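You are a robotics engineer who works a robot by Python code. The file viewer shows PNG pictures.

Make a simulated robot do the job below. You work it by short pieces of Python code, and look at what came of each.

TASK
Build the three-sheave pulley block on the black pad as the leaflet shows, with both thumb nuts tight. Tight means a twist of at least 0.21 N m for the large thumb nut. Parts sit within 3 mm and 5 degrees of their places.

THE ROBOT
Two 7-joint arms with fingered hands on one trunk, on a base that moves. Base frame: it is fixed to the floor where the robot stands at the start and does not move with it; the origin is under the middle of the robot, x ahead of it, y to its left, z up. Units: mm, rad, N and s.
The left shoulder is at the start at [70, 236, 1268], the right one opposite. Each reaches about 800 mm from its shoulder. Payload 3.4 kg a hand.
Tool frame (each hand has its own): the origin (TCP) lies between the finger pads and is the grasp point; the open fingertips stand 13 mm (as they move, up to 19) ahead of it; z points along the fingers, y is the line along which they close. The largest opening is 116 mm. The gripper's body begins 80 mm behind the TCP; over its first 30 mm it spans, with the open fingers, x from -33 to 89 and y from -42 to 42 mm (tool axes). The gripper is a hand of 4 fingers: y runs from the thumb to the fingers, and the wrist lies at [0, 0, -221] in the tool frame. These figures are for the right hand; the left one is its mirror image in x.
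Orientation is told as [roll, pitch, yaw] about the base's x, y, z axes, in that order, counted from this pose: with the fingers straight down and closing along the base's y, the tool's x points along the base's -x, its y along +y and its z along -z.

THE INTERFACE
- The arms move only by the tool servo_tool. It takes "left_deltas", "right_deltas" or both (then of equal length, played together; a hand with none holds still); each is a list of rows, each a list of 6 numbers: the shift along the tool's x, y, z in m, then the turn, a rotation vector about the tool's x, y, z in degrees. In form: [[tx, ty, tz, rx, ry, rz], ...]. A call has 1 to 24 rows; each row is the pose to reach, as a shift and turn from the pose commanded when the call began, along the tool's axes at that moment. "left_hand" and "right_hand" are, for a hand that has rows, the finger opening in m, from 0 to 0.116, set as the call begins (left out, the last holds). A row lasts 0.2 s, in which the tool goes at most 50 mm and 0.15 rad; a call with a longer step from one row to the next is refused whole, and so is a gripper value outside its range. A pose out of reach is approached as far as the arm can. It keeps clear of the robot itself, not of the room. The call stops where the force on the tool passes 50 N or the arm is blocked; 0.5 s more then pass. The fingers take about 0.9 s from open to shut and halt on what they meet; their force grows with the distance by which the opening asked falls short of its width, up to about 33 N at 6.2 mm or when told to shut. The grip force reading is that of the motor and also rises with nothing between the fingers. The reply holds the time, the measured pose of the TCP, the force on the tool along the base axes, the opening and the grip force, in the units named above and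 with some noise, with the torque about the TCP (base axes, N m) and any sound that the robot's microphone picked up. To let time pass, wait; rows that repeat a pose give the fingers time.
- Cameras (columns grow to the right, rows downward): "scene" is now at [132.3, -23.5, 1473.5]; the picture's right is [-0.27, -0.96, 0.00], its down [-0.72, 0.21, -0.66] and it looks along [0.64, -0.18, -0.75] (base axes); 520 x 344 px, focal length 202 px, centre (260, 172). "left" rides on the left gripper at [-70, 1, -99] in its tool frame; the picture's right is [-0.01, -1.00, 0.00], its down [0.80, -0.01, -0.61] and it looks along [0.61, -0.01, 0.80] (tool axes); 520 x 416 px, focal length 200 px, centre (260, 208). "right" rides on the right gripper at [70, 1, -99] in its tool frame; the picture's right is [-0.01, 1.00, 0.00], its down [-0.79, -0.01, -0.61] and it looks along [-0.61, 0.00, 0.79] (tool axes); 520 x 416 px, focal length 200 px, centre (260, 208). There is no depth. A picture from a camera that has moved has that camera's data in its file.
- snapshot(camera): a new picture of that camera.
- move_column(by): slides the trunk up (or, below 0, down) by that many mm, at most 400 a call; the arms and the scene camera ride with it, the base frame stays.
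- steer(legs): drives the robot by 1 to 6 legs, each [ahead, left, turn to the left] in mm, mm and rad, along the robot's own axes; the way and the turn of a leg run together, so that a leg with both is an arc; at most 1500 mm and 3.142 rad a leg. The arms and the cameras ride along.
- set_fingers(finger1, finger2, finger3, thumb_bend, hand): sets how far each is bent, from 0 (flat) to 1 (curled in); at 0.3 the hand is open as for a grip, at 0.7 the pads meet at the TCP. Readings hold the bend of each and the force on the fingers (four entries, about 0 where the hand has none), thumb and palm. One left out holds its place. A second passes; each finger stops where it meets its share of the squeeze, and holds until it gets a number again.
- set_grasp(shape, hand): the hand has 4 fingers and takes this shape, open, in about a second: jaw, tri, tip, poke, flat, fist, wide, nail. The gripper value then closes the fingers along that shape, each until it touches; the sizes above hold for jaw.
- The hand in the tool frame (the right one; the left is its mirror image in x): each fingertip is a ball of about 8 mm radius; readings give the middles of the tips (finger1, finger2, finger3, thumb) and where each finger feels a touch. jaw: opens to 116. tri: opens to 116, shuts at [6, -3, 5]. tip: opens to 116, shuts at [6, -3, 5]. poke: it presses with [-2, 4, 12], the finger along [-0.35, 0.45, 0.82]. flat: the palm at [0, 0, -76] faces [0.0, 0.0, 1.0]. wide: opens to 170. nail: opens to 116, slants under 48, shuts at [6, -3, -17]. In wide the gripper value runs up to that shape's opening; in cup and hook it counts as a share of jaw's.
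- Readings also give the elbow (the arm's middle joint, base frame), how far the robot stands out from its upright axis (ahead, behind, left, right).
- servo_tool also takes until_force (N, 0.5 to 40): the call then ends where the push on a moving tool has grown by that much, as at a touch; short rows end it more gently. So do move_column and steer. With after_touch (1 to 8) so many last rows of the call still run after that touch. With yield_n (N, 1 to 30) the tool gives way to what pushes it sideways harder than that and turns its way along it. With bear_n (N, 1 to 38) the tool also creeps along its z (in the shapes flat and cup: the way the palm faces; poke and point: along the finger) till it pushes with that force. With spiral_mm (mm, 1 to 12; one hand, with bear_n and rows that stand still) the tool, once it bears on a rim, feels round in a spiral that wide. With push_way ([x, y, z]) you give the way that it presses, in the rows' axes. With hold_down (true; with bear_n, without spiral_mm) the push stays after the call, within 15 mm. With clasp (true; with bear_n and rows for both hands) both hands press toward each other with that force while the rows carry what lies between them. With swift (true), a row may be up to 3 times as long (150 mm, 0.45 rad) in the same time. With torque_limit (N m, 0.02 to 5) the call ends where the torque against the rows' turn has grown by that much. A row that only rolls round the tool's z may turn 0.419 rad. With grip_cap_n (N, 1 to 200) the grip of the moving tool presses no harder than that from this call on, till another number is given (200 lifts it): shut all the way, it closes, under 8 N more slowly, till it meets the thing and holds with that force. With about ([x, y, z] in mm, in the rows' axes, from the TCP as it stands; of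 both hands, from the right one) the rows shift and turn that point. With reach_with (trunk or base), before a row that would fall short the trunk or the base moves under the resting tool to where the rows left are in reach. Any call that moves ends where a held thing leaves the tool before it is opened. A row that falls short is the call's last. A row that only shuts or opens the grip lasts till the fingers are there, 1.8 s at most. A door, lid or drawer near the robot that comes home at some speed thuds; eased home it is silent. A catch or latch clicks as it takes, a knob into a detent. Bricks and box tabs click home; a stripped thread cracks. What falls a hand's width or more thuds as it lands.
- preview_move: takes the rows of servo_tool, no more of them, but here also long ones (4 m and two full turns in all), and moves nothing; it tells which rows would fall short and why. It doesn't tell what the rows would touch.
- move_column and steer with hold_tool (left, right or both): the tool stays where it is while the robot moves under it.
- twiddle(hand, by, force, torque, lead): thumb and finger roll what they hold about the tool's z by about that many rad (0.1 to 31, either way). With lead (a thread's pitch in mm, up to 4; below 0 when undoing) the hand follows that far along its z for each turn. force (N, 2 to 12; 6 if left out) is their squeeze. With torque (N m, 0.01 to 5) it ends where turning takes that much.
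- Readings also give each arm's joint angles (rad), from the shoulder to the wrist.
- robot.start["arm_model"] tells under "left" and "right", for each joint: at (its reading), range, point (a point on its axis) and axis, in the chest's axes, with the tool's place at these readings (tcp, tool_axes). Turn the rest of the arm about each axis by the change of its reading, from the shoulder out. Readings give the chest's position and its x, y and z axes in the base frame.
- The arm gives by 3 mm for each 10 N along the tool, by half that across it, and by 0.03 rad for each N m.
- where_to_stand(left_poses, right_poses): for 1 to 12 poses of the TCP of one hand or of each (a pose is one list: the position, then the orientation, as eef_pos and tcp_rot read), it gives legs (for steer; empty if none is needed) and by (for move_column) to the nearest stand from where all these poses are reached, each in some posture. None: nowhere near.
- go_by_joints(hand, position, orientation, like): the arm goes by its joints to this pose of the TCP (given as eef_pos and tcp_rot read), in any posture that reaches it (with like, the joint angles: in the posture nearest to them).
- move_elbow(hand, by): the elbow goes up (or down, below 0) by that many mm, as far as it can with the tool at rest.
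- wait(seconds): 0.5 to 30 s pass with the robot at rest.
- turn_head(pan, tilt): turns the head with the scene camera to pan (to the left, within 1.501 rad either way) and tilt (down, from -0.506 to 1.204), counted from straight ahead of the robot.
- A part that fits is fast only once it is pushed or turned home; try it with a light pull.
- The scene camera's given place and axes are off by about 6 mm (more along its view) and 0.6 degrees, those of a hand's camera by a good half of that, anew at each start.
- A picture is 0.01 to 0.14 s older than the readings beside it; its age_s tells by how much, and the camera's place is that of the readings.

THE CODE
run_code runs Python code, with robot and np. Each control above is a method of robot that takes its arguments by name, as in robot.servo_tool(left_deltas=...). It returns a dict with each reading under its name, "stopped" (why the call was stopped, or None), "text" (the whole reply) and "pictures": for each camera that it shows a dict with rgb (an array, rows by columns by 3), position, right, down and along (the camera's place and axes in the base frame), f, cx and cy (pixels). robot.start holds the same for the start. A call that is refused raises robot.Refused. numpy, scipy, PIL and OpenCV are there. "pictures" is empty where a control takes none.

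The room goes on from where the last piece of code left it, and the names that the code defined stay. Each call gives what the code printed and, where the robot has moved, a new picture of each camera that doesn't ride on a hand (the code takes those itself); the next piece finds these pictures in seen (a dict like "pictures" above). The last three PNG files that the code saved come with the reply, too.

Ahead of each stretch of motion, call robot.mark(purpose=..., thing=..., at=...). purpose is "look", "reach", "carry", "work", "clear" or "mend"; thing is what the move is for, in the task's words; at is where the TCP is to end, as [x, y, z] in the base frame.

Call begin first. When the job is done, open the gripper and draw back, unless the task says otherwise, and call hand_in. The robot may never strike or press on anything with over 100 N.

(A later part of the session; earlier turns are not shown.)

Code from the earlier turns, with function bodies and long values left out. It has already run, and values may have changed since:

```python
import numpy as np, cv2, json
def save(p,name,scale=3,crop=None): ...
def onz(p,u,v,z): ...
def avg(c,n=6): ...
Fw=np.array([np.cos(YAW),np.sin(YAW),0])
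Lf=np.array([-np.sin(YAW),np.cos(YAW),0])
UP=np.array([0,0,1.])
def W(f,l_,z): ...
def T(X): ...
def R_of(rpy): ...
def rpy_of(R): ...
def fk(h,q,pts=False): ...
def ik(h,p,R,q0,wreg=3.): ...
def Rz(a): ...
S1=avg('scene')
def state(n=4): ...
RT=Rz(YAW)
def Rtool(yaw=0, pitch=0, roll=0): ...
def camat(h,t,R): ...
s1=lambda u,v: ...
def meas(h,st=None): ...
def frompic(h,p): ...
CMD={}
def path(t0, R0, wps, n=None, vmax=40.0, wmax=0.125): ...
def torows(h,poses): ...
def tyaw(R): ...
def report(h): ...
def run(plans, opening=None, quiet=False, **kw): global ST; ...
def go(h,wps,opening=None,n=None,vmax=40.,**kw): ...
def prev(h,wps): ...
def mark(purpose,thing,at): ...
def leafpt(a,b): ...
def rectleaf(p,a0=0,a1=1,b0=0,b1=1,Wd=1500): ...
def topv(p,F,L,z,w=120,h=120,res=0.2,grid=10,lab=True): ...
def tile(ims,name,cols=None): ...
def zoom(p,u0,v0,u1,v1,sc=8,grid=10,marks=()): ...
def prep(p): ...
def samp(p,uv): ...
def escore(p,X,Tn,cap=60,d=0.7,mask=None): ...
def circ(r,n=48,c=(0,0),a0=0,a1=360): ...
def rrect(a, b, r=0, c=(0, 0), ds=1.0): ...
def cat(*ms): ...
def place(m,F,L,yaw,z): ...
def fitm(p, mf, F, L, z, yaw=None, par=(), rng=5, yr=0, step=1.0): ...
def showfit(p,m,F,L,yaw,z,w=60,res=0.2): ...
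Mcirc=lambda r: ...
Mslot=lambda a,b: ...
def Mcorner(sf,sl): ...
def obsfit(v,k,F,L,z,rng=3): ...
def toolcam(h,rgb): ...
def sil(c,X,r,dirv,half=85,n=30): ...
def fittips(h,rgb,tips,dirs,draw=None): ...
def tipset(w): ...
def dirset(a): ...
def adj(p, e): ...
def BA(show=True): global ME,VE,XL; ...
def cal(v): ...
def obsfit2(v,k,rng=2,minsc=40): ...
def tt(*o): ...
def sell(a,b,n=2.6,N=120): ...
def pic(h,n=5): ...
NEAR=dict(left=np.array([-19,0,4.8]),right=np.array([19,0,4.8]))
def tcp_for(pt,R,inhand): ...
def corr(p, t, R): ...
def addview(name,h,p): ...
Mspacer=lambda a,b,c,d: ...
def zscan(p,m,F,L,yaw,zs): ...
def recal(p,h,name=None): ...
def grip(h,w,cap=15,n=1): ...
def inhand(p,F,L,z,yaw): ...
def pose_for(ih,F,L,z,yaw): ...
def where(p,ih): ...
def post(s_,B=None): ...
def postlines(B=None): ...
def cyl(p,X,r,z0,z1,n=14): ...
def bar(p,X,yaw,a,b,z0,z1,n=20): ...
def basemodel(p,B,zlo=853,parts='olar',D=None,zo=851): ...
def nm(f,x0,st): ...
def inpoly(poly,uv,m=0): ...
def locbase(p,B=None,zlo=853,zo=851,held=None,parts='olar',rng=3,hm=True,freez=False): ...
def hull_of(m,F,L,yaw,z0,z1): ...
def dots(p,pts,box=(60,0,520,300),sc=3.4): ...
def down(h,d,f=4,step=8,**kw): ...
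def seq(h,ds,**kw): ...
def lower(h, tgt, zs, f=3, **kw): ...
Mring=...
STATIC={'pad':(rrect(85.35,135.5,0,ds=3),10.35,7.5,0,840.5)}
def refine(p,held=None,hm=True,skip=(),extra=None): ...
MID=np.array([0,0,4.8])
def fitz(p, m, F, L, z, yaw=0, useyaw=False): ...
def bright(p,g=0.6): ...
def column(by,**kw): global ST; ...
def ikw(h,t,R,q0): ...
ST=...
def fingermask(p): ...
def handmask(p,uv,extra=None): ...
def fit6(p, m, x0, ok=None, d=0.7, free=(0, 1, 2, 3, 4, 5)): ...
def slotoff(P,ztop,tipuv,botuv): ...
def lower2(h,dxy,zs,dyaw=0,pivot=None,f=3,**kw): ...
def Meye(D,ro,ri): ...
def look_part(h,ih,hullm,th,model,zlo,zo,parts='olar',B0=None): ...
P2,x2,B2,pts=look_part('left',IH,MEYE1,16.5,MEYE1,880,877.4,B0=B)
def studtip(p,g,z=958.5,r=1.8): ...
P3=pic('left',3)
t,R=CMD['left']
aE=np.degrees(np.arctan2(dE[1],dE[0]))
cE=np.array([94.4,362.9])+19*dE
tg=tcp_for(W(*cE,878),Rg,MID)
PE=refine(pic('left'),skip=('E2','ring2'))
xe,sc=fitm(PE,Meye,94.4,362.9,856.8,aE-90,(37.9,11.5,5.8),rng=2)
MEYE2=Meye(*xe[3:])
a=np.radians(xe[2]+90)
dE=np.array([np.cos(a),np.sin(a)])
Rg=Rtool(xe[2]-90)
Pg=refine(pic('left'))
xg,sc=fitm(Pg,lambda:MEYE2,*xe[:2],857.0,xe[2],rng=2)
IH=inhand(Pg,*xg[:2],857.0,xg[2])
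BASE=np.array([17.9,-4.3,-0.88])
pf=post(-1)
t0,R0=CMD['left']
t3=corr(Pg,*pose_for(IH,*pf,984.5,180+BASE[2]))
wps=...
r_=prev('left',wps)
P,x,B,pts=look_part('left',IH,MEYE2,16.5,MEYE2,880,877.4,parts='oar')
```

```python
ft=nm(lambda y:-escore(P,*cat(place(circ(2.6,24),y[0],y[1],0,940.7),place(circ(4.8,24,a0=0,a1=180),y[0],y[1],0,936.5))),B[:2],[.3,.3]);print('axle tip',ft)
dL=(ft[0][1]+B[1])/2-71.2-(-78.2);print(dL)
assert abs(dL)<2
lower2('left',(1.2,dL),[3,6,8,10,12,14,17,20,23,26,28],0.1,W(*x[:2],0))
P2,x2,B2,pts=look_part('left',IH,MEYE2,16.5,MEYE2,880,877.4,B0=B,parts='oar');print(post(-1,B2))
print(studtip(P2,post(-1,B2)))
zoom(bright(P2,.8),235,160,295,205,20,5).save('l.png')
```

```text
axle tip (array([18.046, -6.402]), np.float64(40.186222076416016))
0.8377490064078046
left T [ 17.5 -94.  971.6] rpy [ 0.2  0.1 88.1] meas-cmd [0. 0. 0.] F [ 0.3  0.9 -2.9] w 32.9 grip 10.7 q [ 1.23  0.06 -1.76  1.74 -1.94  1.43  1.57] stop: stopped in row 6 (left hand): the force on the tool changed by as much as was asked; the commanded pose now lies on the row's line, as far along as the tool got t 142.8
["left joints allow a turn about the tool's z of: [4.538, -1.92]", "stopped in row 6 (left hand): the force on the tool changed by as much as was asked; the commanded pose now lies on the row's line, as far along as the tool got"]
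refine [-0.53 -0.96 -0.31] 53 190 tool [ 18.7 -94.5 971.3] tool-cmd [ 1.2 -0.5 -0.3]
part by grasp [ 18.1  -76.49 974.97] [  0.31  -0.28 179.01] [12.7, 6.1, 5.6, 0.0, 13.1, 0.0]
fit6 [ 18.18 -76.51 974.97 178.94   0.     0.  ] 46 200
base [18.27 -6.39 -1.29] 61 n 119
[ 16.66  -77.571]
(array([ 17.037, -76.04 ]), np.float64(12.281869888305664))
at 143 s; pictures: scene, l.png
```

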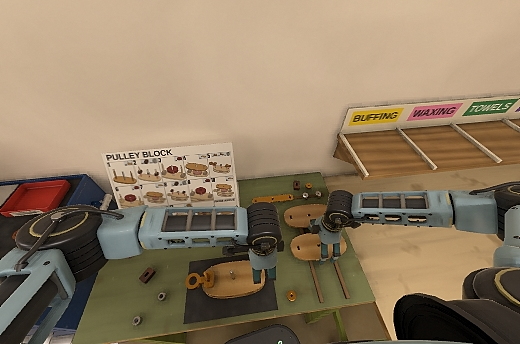

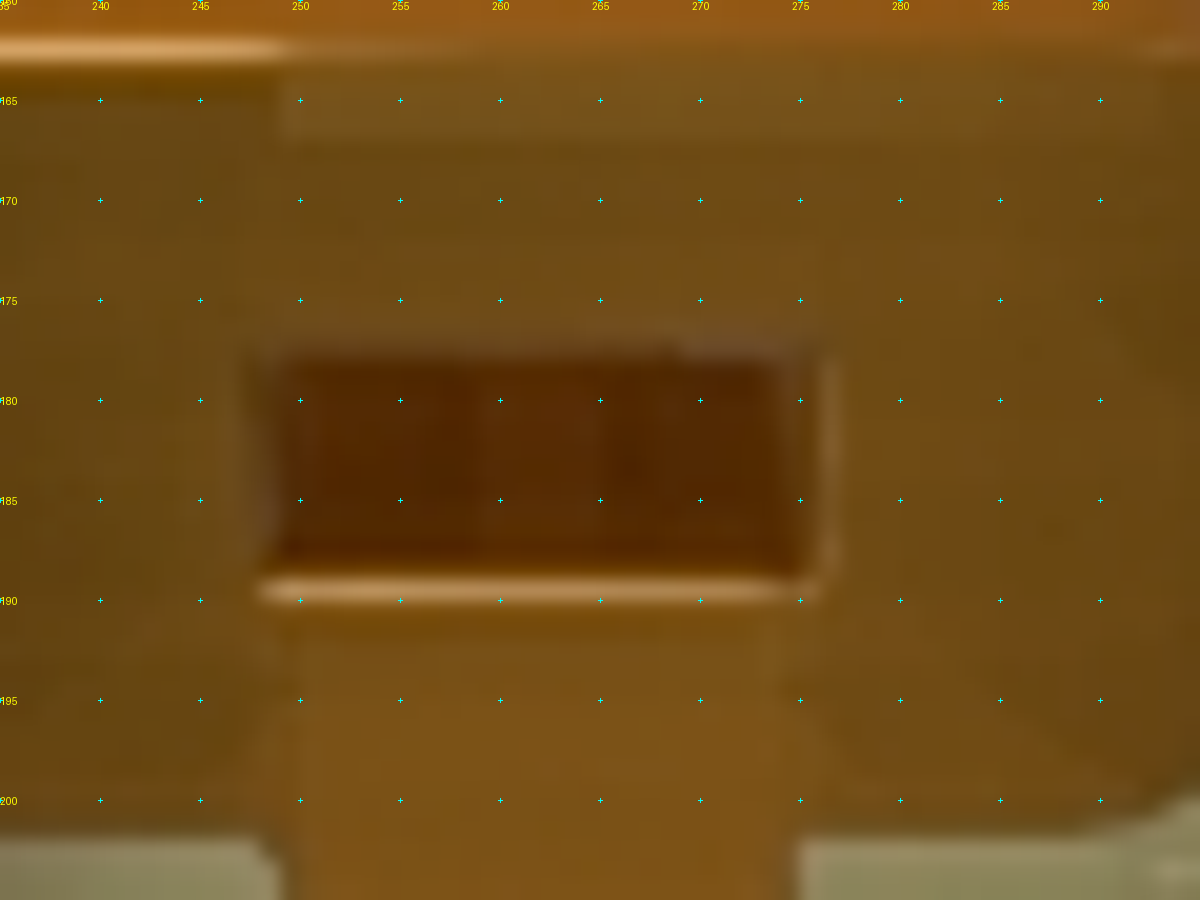

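```python
seq('left',[(-.7,-.4,0.7),(-1.3,-.8,0.7)])
P2,x2,B2,pts=look_part('left',IH,MEYE2,16.5,MEYE2,880,877.4,B0=B,parts='oar');print(post(-1,B2))
def feel(h,f=5,r=2,**kw):
    return run({h:[CMD[h]]},bear_n=f,spiral_mm=r,**kw)
feel('left',5,2)
print(ST['left_finger forces'])
P3=pic('left',3);print(where(P3,IH));save(P3,'l.png',3)
```

```text
left T [ 16.8 -94.8 972.1] rpy [ 0.3  0.3 88.2] meas-cmd [ 0.6  0.  -0.2] F [ 0.2  0.5 -2.7] w 32.9 grip 11.1 q [ 1.24  0.05 -1.76  1.74 -1.94  1.43  1.57] stop: None t 143.6
["left joints allow a turn about the tool's z of: [4.538, -1.92]"]
refine [-1.34 -1.7  -0.58] 52 187 tool [ 17.3 -95.8 972.8] tool-cmd [ 1.2 -1.   0.5]
part by grasp [ 16.73 -77.86 976.51] [  0.21  -0.23 179.03] [12.8, 5.9, 5.7, 0.0, 13.1, 0.1]
fit6 [ 16.81 -77.91 976.51 178.99   0.     0.  ] 46 200
base [18.18 -6.48 -1.13] 57 n 118
[ 16.777 -77.668]
left T [ 16.7 -94.6 911.2] rpy [ 0.3  0.3 88.2] meas-cmd [0. 0. 0.] F [-0.6  1.  -2.6] w 32.8 grip 11.1 q [ 1.14  0.03 -1.85  1.61 -2.03  1.32  1.53] stop: None t 153.5
["left joints allow a turn about the tool's z of: [4.538, -1.92]", 'the left tool went since the first touch: [0.9, 0.9, -61.0]']
[12.7, 6.5, 5.9, 0.1, 13.4, 0.1]
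(array([ 17.084, -76.162, 913.69 ]), array([  0.321,  -0.235, 178.972]))
at 153 s; pictures: scene, l.png
```

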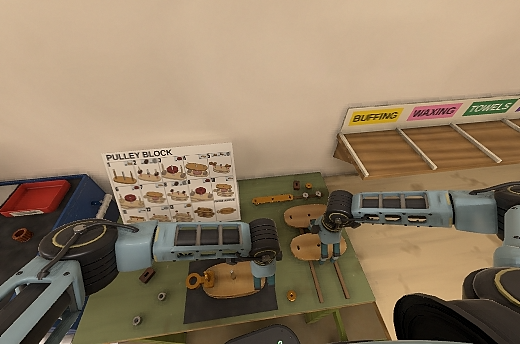

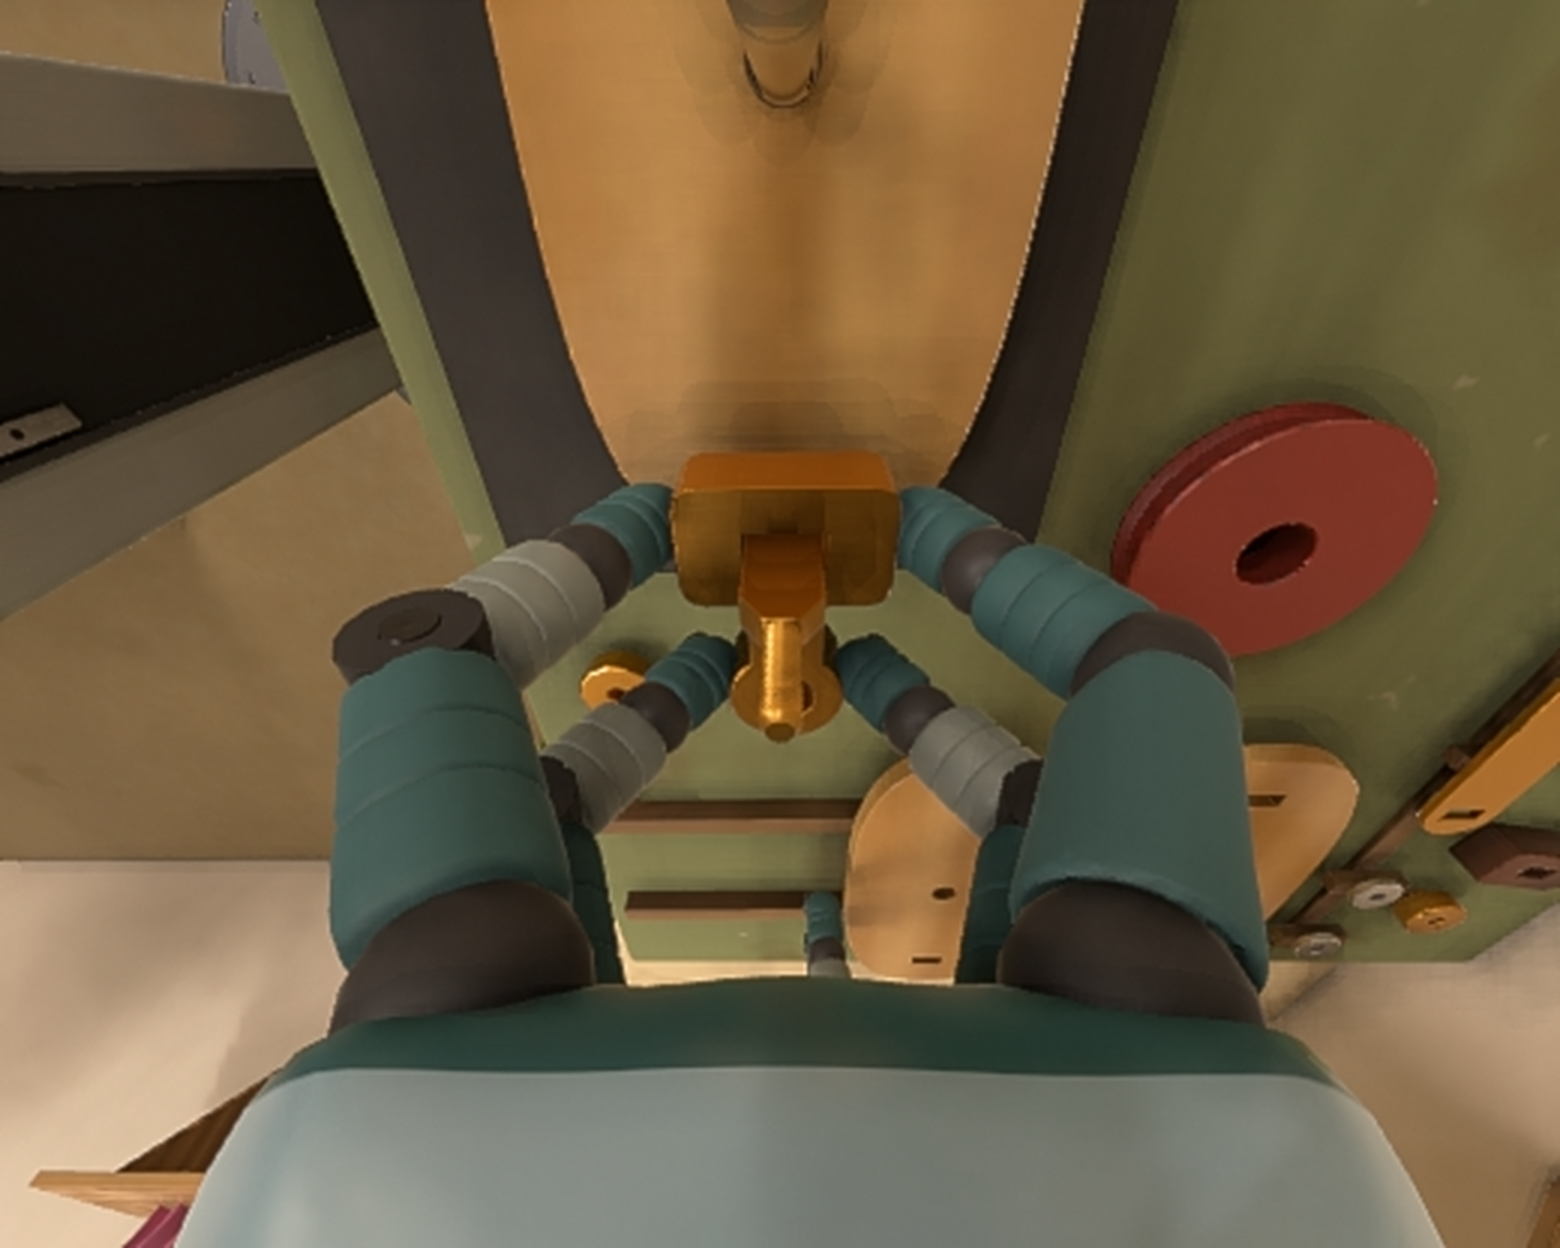

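```python
seq('left',[(0,0,-d) for d in (5,10,14,17,19,20.5,22,23)],until_force=3)
P3=pic('left',3);X,e=where(P3,IH);print(X,e)
assert X[2]<898
t,R=CMD['left'];mark('clear','small eye',t+90*UP)
run({'left':[(t,R)]},{'left':52},quiet=True)
go('left',[(t+88*UP,R)])
Pv=refine(pic('left',4));Bv,pts=locbase(Pv,B2,zlo=897,zo=877.4,rng=2)
dots(Pv,pts,(30,0,490,300)).save('r.png')
Rg=Rtool(20);tg=tcp_for(W(0.8,212.1,878),Rg,NEAR['left']);t,R=CMD['left']
mark('reach','bush',tcp_for(W(0.8,212.1,850),Rg,NEAR['left']))
wps=[(W(10,70,986),Rtool(55)),(tg+70*UP-25*Lf+5*Fw,Rtool(25)),(tg+12*UP,Rg),(tg,Rg)]
r_=prev('left',wps);assert 'every row' in r_['text']
go('left',wps,opening=32)
P=refine(pic('left'),skip=('b1',));x,sc=fitm(P,Mring,0.8,212.1,855.5,None,(5.3,9.6),rng=2);print(x,sc)
dots(P,place(Mring(*x[3:]),*x[:3],855.5)[0],(0,0,520,416),3).save('l.png')
```

```text
left T [ 16.5 -94.3 893.8] rpy [ 0.3  0.1 88.1] meas-cmd [0. 0. 0.] F [-1.4 -0.8 -1. ] w 32.6 grip 11.0 q [ 1.11  0.02 -1.87  1.57 -2.05  1.29  1.52] stop: stopped in row 6 (left hand): the force on the tool changed by as much as was asked; the commanded pose now lies on the row's line, as far along as the tool got t 155.2
["left joints allow a turn about the tool's z of: [4.538, -1.92]", "stopped in row 6 (left hand): the force on the tool changed by as much as was asked; the commanded pose now lies on the row's line, as far along as the tool got"]
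[ 16.4   -74.855 897.976] [  0.197  -0.201 178.983]
left T [ 15.8 -93.2 981.9] rpy [ 0.3  0.2 88.2] meas-cmd [-0.7  1.   0.1] F [-0.4  0.7  0.5] w 52.7 grip 0.0 q [ 1.24  0.06 -1.74  1.77 -1.93  1.45  1.57] stop: None t 158.6
["left joints allow a turn about the tool's z of: [4.538, -1.92]"]
refine [ 0.11 -1.36  0.08] 53 232 tool [ 17.7 -93.3 981.8] tool-cmd [1.2 0.9 0. ]
base [18.24 -7.09 -1.12] 55 n 132
every row is in reach
left fingertips at the last pose, as now bent (base frame): [[663.0, 153.0, 878.0], [625.0, 152.0, 879.0], [624.0, 85.0, 878.0], [661.0, 84.0, 879.0]]
left T [-18.8 207.5 883.1] rpy [ 0.3  0.2 20.1] meas-cmd [-1.7  1.9  0.3] F [ 0.7  0.8 -0.8] w 31.7 grip 0.1 q [ 1.3   1.02 -2.14  2.1  -2.18  1.   -0.06] stop: None t 161.7
["left joints allow a turn about the tool's z of: [3.142, -3.142]"]
refine [ 0.29 -1.33 -0.67] 49 86 tool [-16.9 207.2 882.6] tool-cmd [ 0.2  1.6 -0.2]
[  1.339 211.51    0.006   5.313  10.018] 60.49265987286445
at 162 s; pictures: scene, r.png, l.png
```

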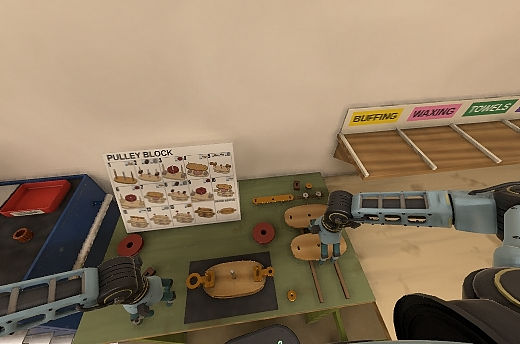

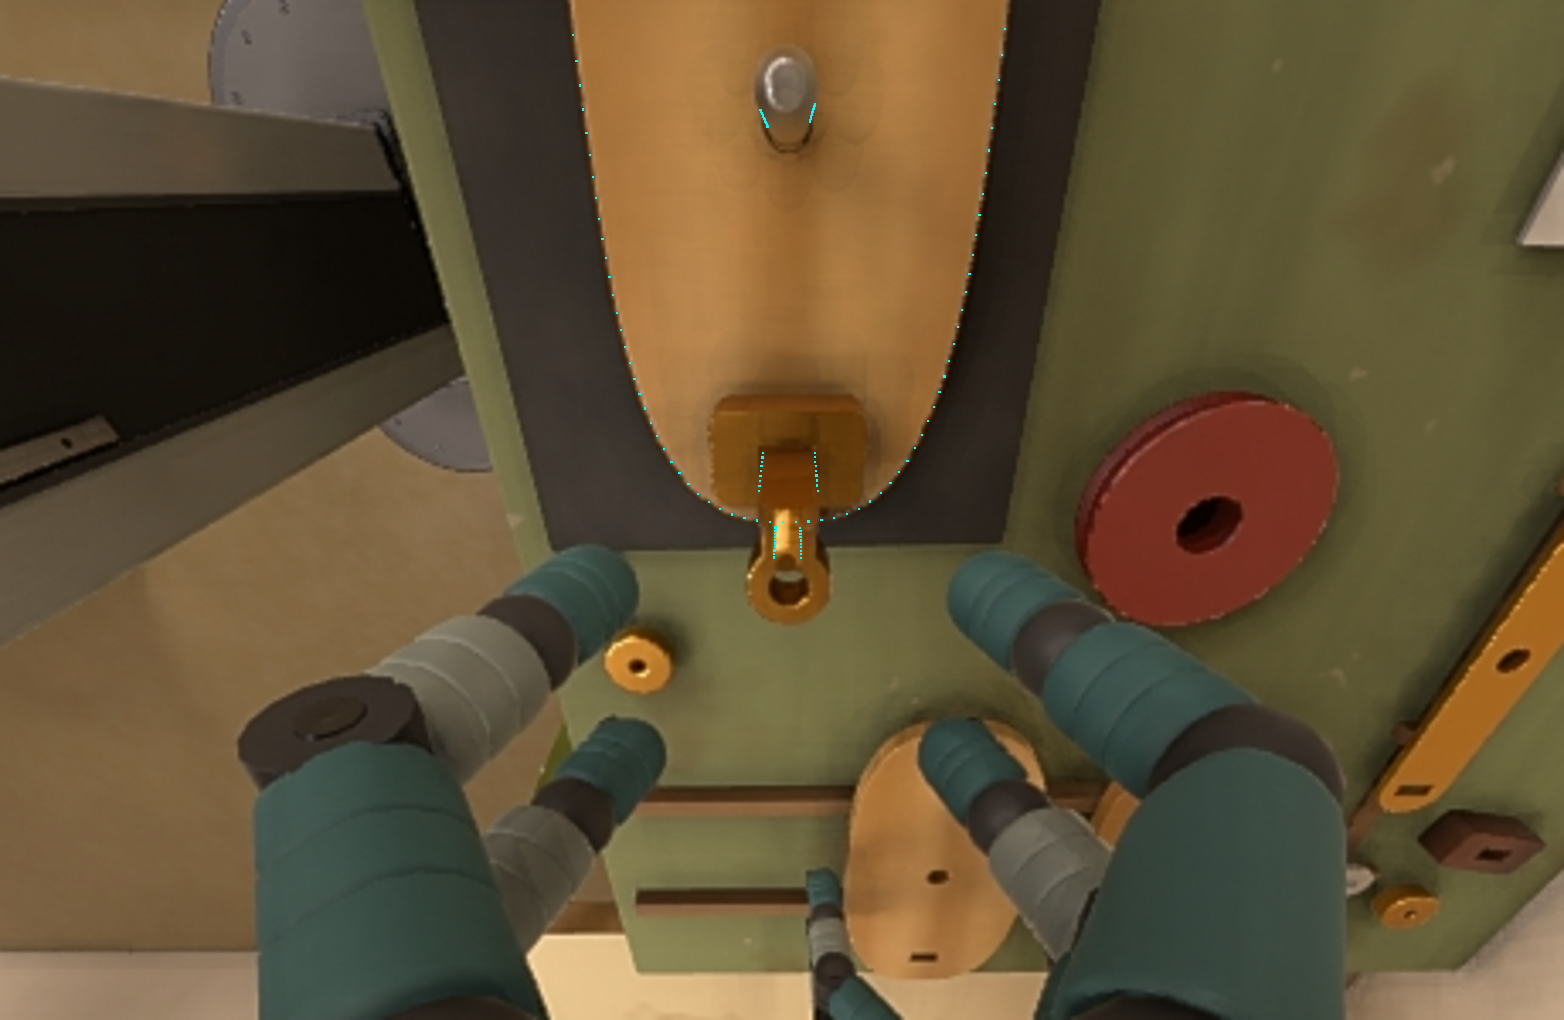

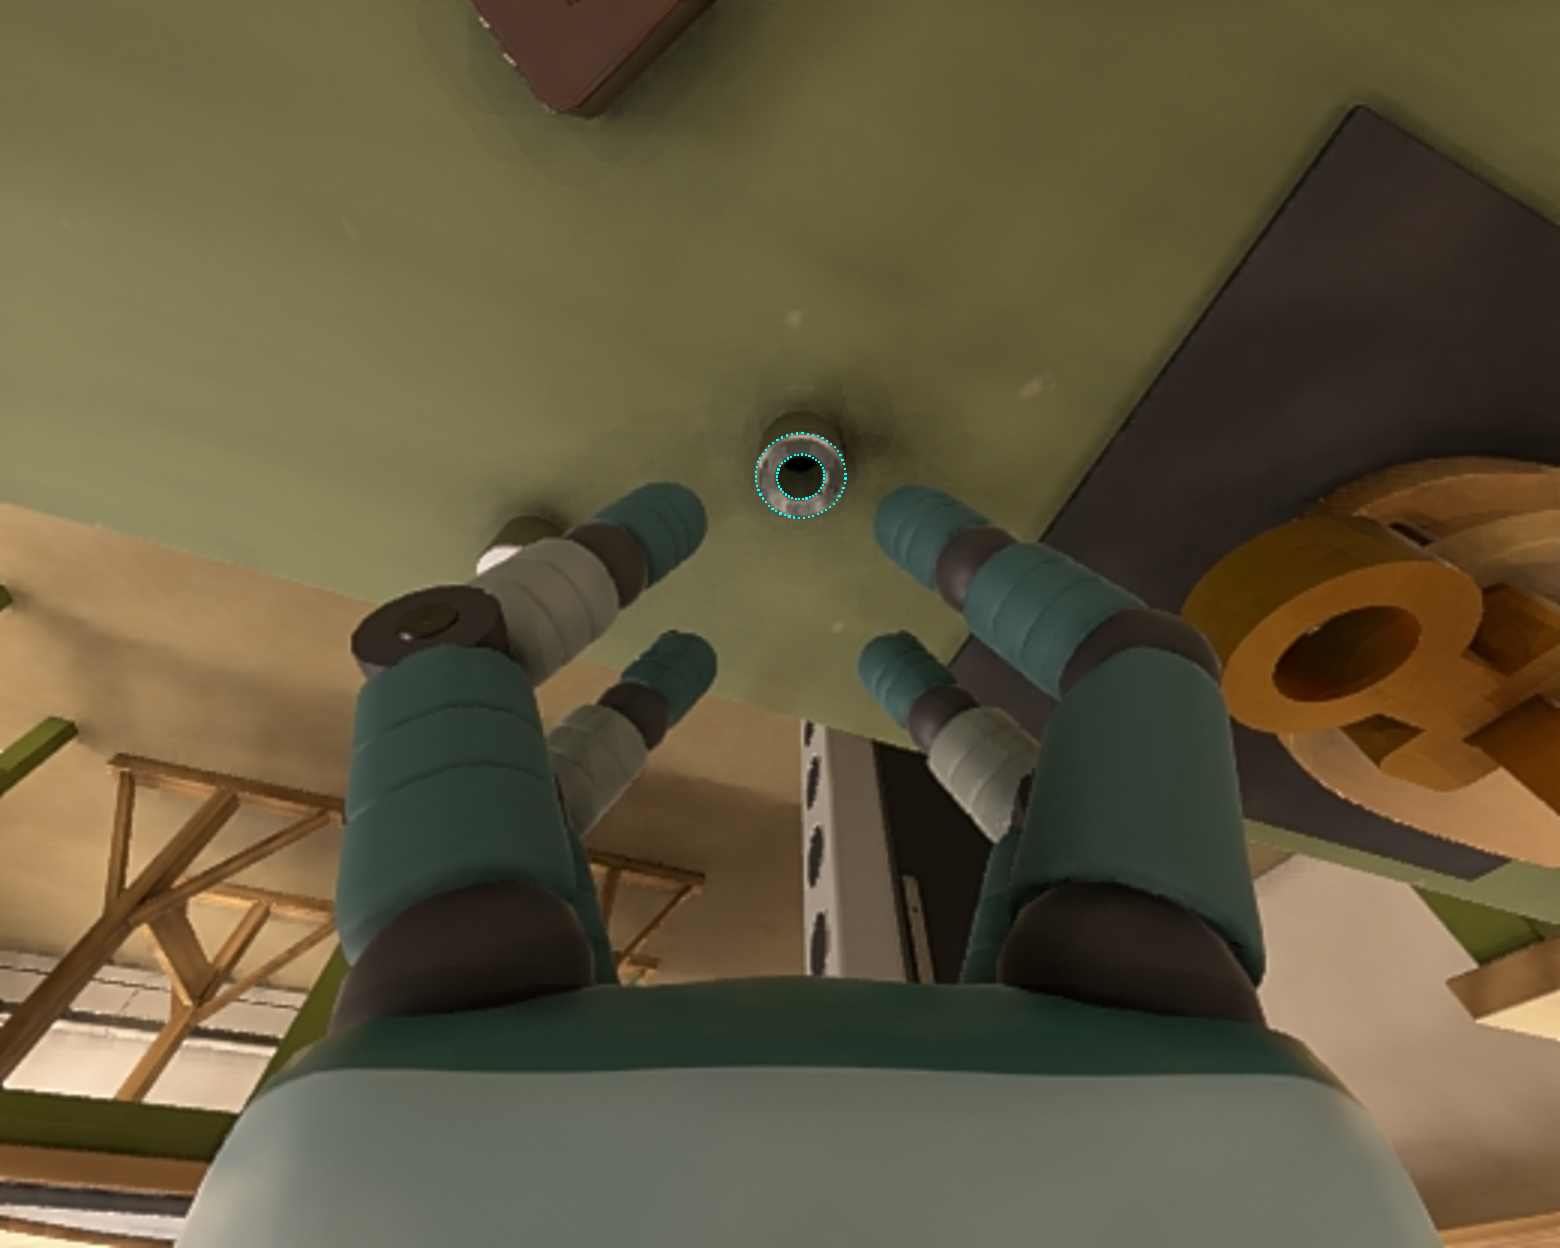

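```python
OFFL=[]
def bush_pick(P,x,Rg,key):
    go('left',[corr(P,tcp_for(W(x[0],x[1],850.6),Rg,NEAR['left']),Rg)],n=5)
    grip('left',8,5);del STATIC[key]
    Pg=refine(pic('left'),held=hull_of(circ(10),x[0],x[1],0,840,856));print(ST.get('left_touch'))
    x,sc=fitm(Pg,Mring,x[0],x[1],855.5,None,(5.3,9.8),rng=2);print(x,sc)
    ih=inhand(Pg,x[0],x[1],855.5,tyaw(Rg)[2]);print(ih[0])
    assert ST['left_finger forces'][0]>2.5 and ST['left_finger forces'][4]>2.5
    return Pg,ih
Pg,IH=bush_pick(P,x,Rg,'b1')
BASE=np.array([18.1,-5.5,-1.1]);t0,R=CMD['left']
t3=corr(Pg,*pose_for(IH,*BASE[:2],940.7+11+15,0))
wps=[(t0+50*UP+2*Fw,R),(t0+112*UP+12*Fw-50*Lf,Rtool(12)),(t3[0]+85*Lf+19*UP,t3[1]),(t3[0]+25*Lf+18*UP,t3[1]),(t3[0]+10*UP,t3[1]),t3]
mark('carry','bush',pose_for(IH,*BASE[:2],892.5,0)[0])
go('left',wps)
MB=Mring(5.3,9.9)
P,x,B,pts=look_part('left',IH,circ(10),15,MB,897,877.4)
dots(P,pts,(30,0,490,300)).save('l.png')
```

```text
left T [-18.6 203.8 854.9] rpy [-0.2 -0.2 20.2] meas-cmd [-1.9  0.3 -0.7] F [ 0.6 -0.3  1.2] w 31.7 grip 0.0 q [ 1.23  0.96 -2.14  2.02 -2.23  0.94 -0.03] stop: None t 163.7
["left joints allow a turn about the tool's z of: [3.142, -3.316]"]
left T [-18.7 203.6 854.9] rpy [-0.2 -0.2 20.2] meas-cmd [-2.   0.2 -0.7] F [-0.4  0.4 -0.2] w 13.9 grip 5.2 q [ 1.23  0.96 -2.14  2.02 -2.23  0.94 -0.03] stop: None t 165.0
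["left joints allow a turn about the tool's z of: [3.142, -3.316]"]
[[-18.2, 15.4, 5.2], [18.6, 9.1, 2.9], [18.9, -9.6, 2.1], [-17.5, -15.0, 4.4]] [4.7, 0.1, 0.1, 0.0, 4.5, 0.0]
refine [-2.02 -1.58 -1.5 ] 50 69 tool [-17.8 202.5 853.8] tool-cmd [-1.1 -1.  -1.8]
[[-18.7, 10.2, 4.9], None, None, [-20.2, -8.2, 3.8]]
[  2.364 210.437  -0.018   5.349   9.725] 57.92987007703585
[-21.664   0.501  -1.591]
left T [ -3.3  -4.1 968.4] rpy [-0.3  0.2  0.4] meas-cmd [-0.9  1.   1.6] F [ 0.2  0.8 -0.3] w 13.8 grip 4.8 q [ 1.38  0.35 -1.91  2.05 -1.93  1.3   0.07] stop: None t 167.6
["left joints allow a turn about the tool's z of: [3.142, -3.491]"]
refine [-0.51  0.18  0.35] 54 248 tool [ -2.5  -4.1 967.4] tool-cmd [-0.   1.   0.6]
part by grasp [ 19.16  -3.46 968.94] [-0.02  0.35  0.07] [4.6, 0.0, 0.0, 0.0, 4.6, 0.1]
fit6 [ 19.8   -3.41 968.94  -0.9    0.     0.  ] 54 56
base [18.04 -7.06 -1.4 ] 54 n 180
at 168 s; pictures: scene, l.png
```

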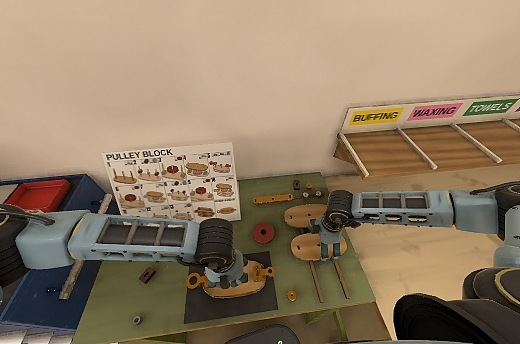

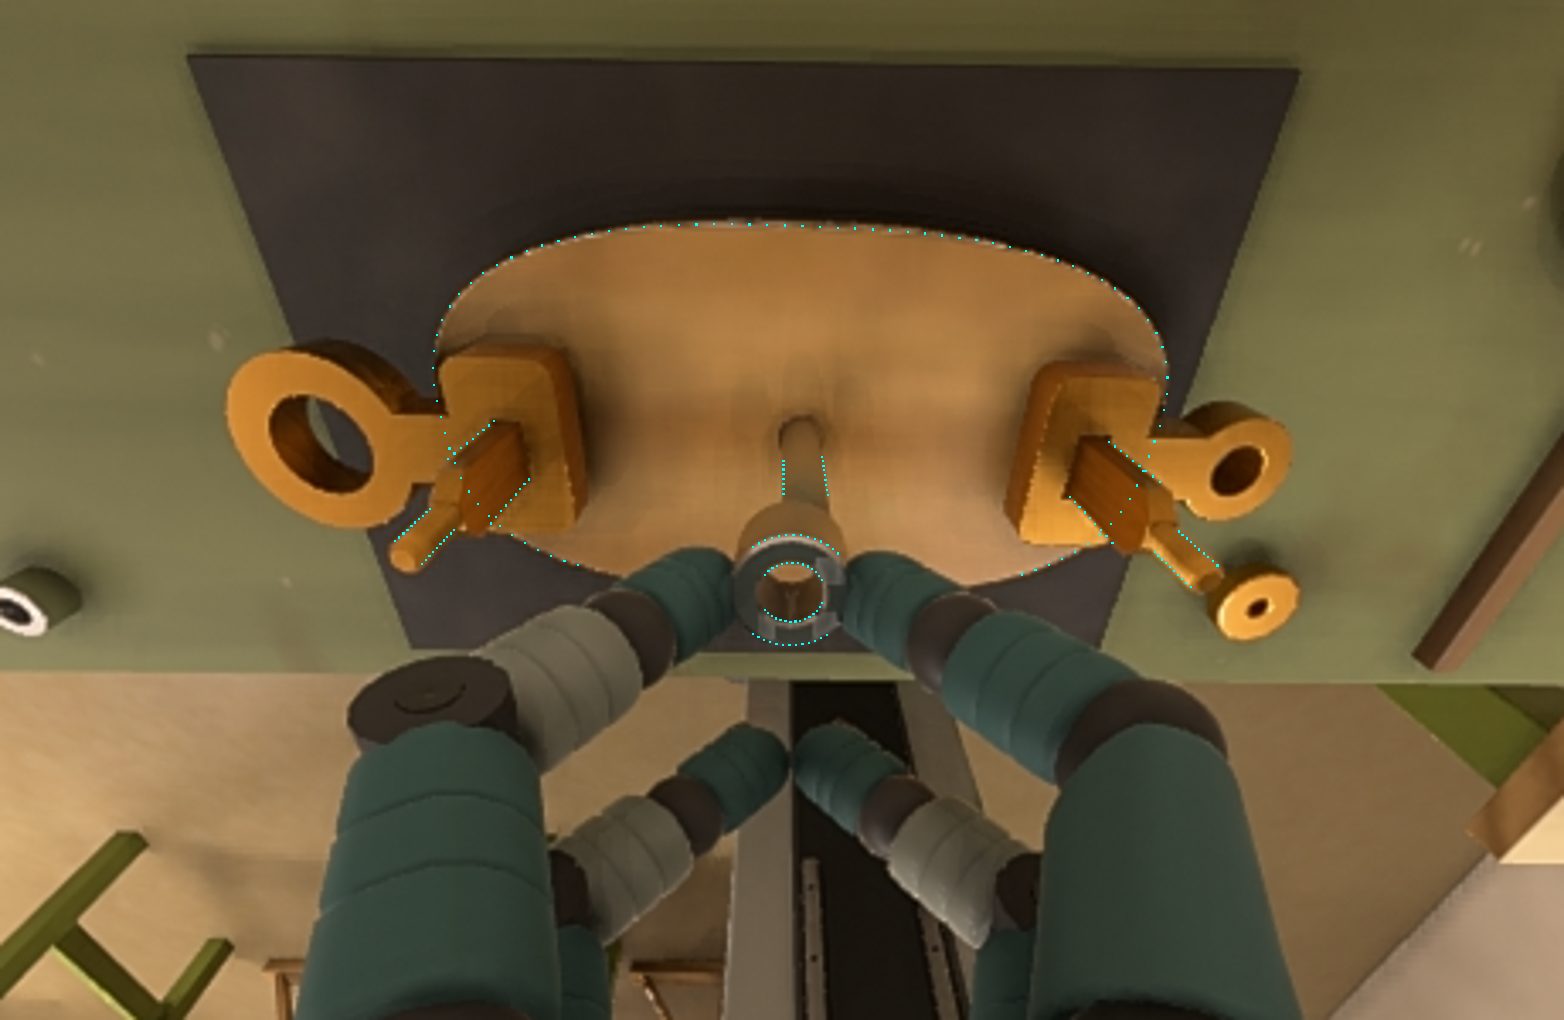

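```python
BASE=B.copy();IH=inhand(P,*x[:3],0)
lower2('left',(B[0]-x[0],B[1]-x[1]+.2),[3,7,x[2]-15-943],f=3)
P2,x2,B2,pts=look_part('left',IH,circ(10),15,MB,897,877.4)
d=np.array([B2[0]-x2[0],B2[1]+.25-x2[1]]);print(d)
if np.abs(d).max()<1.6:
    z0=x2[2]
    lower2('left',d*0.8,[1,2.5,4,6,8,11,15,24,34,44,54,z0-898,z0-895,z0-893,z0-891.5,z0-890.5])
    P3=pic('left',3);print(where(P3,IH),ST['left_finger forces']);save(P3,'l.png',3)
```

```text
left T [ -5.5  -8.5 956.5] rpy [-0.3  0.2  0.4] meas-cmd [-1.3  0.1  0.6] F [ 0.8  0.2 -0.4] w 14.7 grip 4.9 q [ 1.35  0.33 -1.93  2.03 -1.96  1.28  0.08] stop: None t 168.7
["left joints allow a turn about the tool's z of: [3.142, -3.665]"]
refine [-0.7  -0.81 -0.86] 53 256 tool [ -4.5  -8.8 957. ] tool-cmd [-0.3 -0.2  1.1]
part by grasp [ 17.77  -8.09 958.55] [-0.03  0.02  0.04] [5.3, 0.0, 0.0, 0.0, 5.2, 0.0]
fit6 [ 17.54  -8.66 958.55   0.49   0.     0.  ] 54 59
base [18.17 -7.11 -1.29] 55 n 175
[0.638 1.802]
at 169 s; pictures: scene
```

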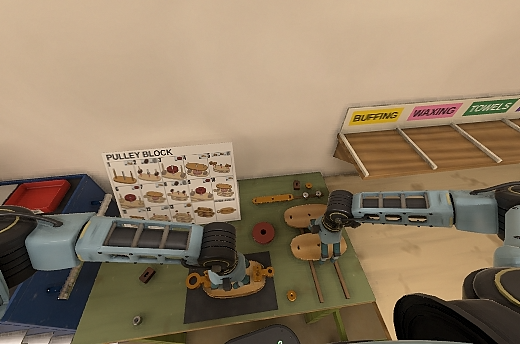

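```python
z0=x2[2];d=np.array([0.5,1.5])
seq('left',[(*(d*.5),0),(*d,-.5)]+[(*d,-z) for z in [1.5,3,4.5,6,8,11,15,24,34,44,54,z0-898,z0-895,z0-893,z0-891.5,z0-890.5]],until_force=3)
P3=pic('left',3);print(where(P3,IH),ST['left_finger forces']);save(P3,'l.png',3)
```

```text
left T [ -4.8  -7.9 894.7] rpy [-0.3  0.2  0.4] meas-cmd [0. 0. 0.] F [-2.3  0.5  0. ] w 14.6 grip 5.2 q [ 1.26  0.29 -2.03  1.89 -2.06  1.17  0.06] stop: stopped in row 17 (left hand): the force on the tool changed by as much as was asked; the commanded pose now lies on the row's line, as far along as the tool got t 173.3
["left joints allow a turn about the tool's z of: [3.316, -3.665]", "stopped in row 17 (left hand): the force on the tool changed by as much as was asked; the commanded pose now lies on the row's line, as far along as the tool got"]
(array([ 17.402,  -7.916, 895.217]), array([-0.014,  0.031,  0.093])) [4.0, 0.1, 0.1, 0.0, 4.4, 0.0]
at 173 s; pictures: scene, l.png
```

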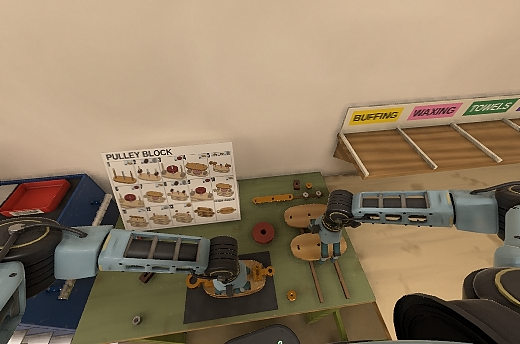

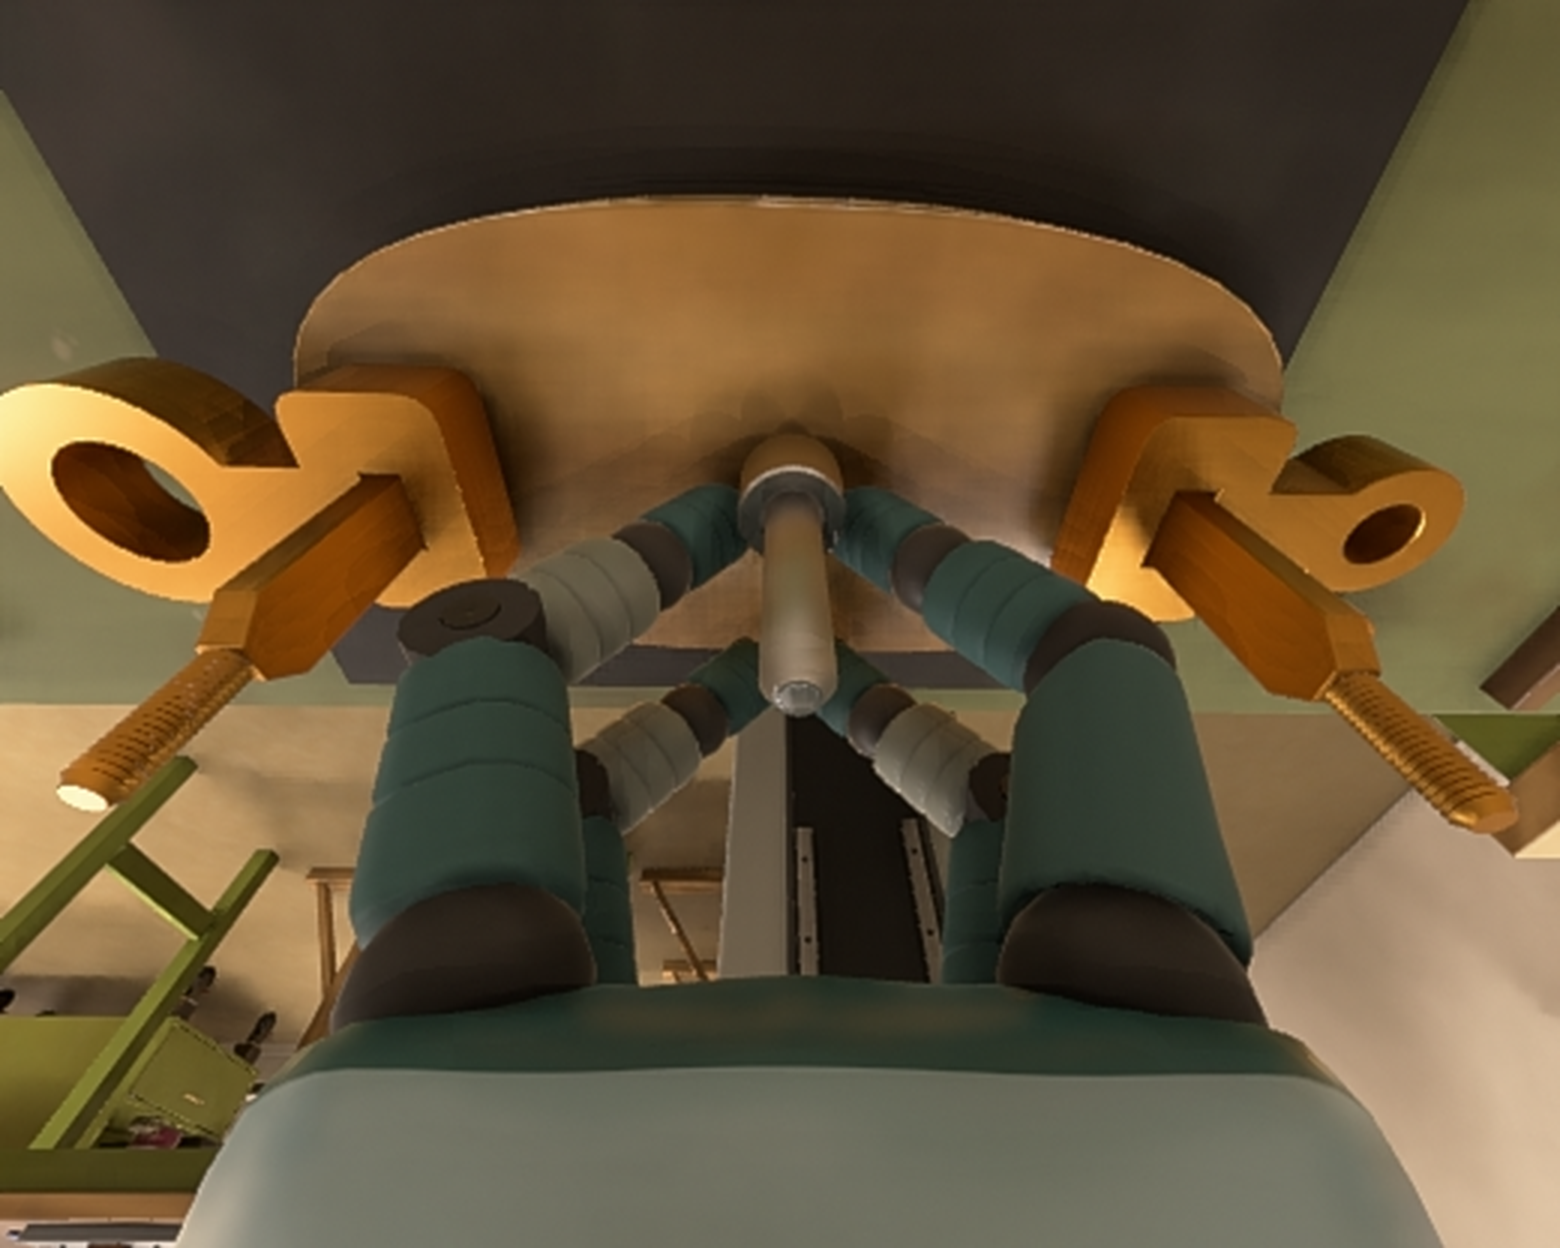

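```python
cS1=adj(S1,ME['scene']);cS0=cal('S0');cL3=cal('L3');cR0=cal('R0')
print('TL',tt((cS0,110+266/5,60+86/5),(cS1,262/3,405/3)),'TR',tt((cS0,110+760/5,60+105/5),(cS1,689/3,374/3),(cR0,683/2.5,892/2.5)))
print('BL',T(onz(cL3,141/2.8,444/2.8,841)),'BR',T(onz(cL3,1150/2.8,455/2.8,841)),'BL2',T(onz(PE,132/3,97/3,841)))
cL2=cal('L2');c4=cal('L4')
print('row line (10|from above)',tt((cL2,1005/2.8,505/2.8),(cL3,1048/2.8,229/2.8)) , tt((cL2,793/2.8,504/2.8),(cL3,750/2.8,226/2.8)), tt((cL2,627/2.8,503/2.8),(cL3,449/2.8,222/2.8)))
```

```text
TL (array([ 384.7,  383.6, 1101.5]), [[0.2, 0.1], [-0.3, -0.1]]) TR (array([ 375.1,  -38.4, 1104.6]), [[-0.0, 0.4], [-0.0, -0.2], [-0.0, 0.5]])
BL [228.971 387.255 841.   ] BR [226.87  -42.214 841.   ] BL2 [230.654 384.021 841.   ]
row line (10|from above) (array([265.2,  48.5, 945.4]), [[-10.5, 0.9], [21.0, -3.0]]) (array([270.7, 131.2, 933.2]), [[-0.5, 0.4], [1.0, -1.0]]) (array([273.2, 211.2, 928.4]), [[-0.0, 0.1], [0.0, -0.1]])
at 173 s; pictures: none, as the robot has not moved
```

```python
t,R=CMD['left'];mark('clear','bush',t+88*UP)
run({'left':[(t,R)]},{'left':26},quiet=True)
go('left',[(t+86*UP,R)])
Pv=refine(pic('left',4));Bv,pts=locbase(Pv,B2,zlo=897,zo=877.4,rng=2);BASE=Bv.copy()
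print('bush',fitz(Pv,circ(9.7,30,a0=-120,a1=120),*Bv[:2],893))
dots(Pv,pts,(30,0,490,300)).save('r.png')
Rg=Rtool(0);tg=tcp_for(W(174.7,353.3,880),Rg,MID)-RT@[1,0,0]
mark('reach','sheave',tcp_for(W(174.7,353.3,850),Rg,MID))
wps=[(W(50,130,982),Rg),(tg+45*UP-22*Lf-18*Fw,Rg),(tg+12*UP,Rg),(tg,Rg)]
r_=prev('left',wps);assert 'every row' in r_['text']
go('left',wps,opening=92)
P=refine(pic('left'),skip=('shB',));x,sc=fitm(P,Mring,174.7,353.3,855.1,None,(10.6,39.5),rng=2);print(x,sc)
dots(P,place(Mring(*x[3:]),*x[:3],855.1)[0],(0,0,520,416),3).save('l.png')
```

```text
left T [ -5.1  -6.1 980. ] rpy [-0.5  0.1  0.4] meas-cmd [-0.4  1.8 -0.7] F [-0.  -0.4  0. ] w 26.8 grip 0.1 q [ 1.4   0.35 -1.9   2.08 -1.9   1.31  0.08] stop: None t 176.2
["left joints allow a turn about the tool's z of: [3.142, -3.491]"]
refine [-0.12  0.13 -0.27] 54 259 tool [ -2.9  -6.9 979.8] tool-cmd [ 1.9  1.  -0.9]
base [19.59 -8.06 -1.23] 54 n 201
bush (array([ 20.166,  -8.037, 892.558]), np.float64(50.986106872558594))
every row is in reach
left fingertips at the last pose, as now bent (base frame): [[904.0, 198.0, 882.0], [868.0, 212.0, 881.0], [853.0, 173.0, 881.0], [887.0, 159.0, 882.0]]
left T [176.3 353.9 887.8] rpy [-0.2 -0.3 -0.2] meas-cmd [2.6 0.6 3. ] F [-0.5  0.1 -0.3] w 92.0 grip 0.0 q [ 1.29  0.78 -1.92  1.13 -1.53  0.99 -1.35] stop: None t 179.3
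["left joints allow a turn about the tool's z of: [1.571, -4.363]"]
refine [ 0.01 -0.31 -0.49] 64 60 tool [176.9 352.6 888. ] tool-cmd [ 3.2 -0.7  3.2]
[174.127 352.154   0.001  10.552  39.384] 53.08017273392953
at 179 s; pictures: scene, r.png, l.png
```

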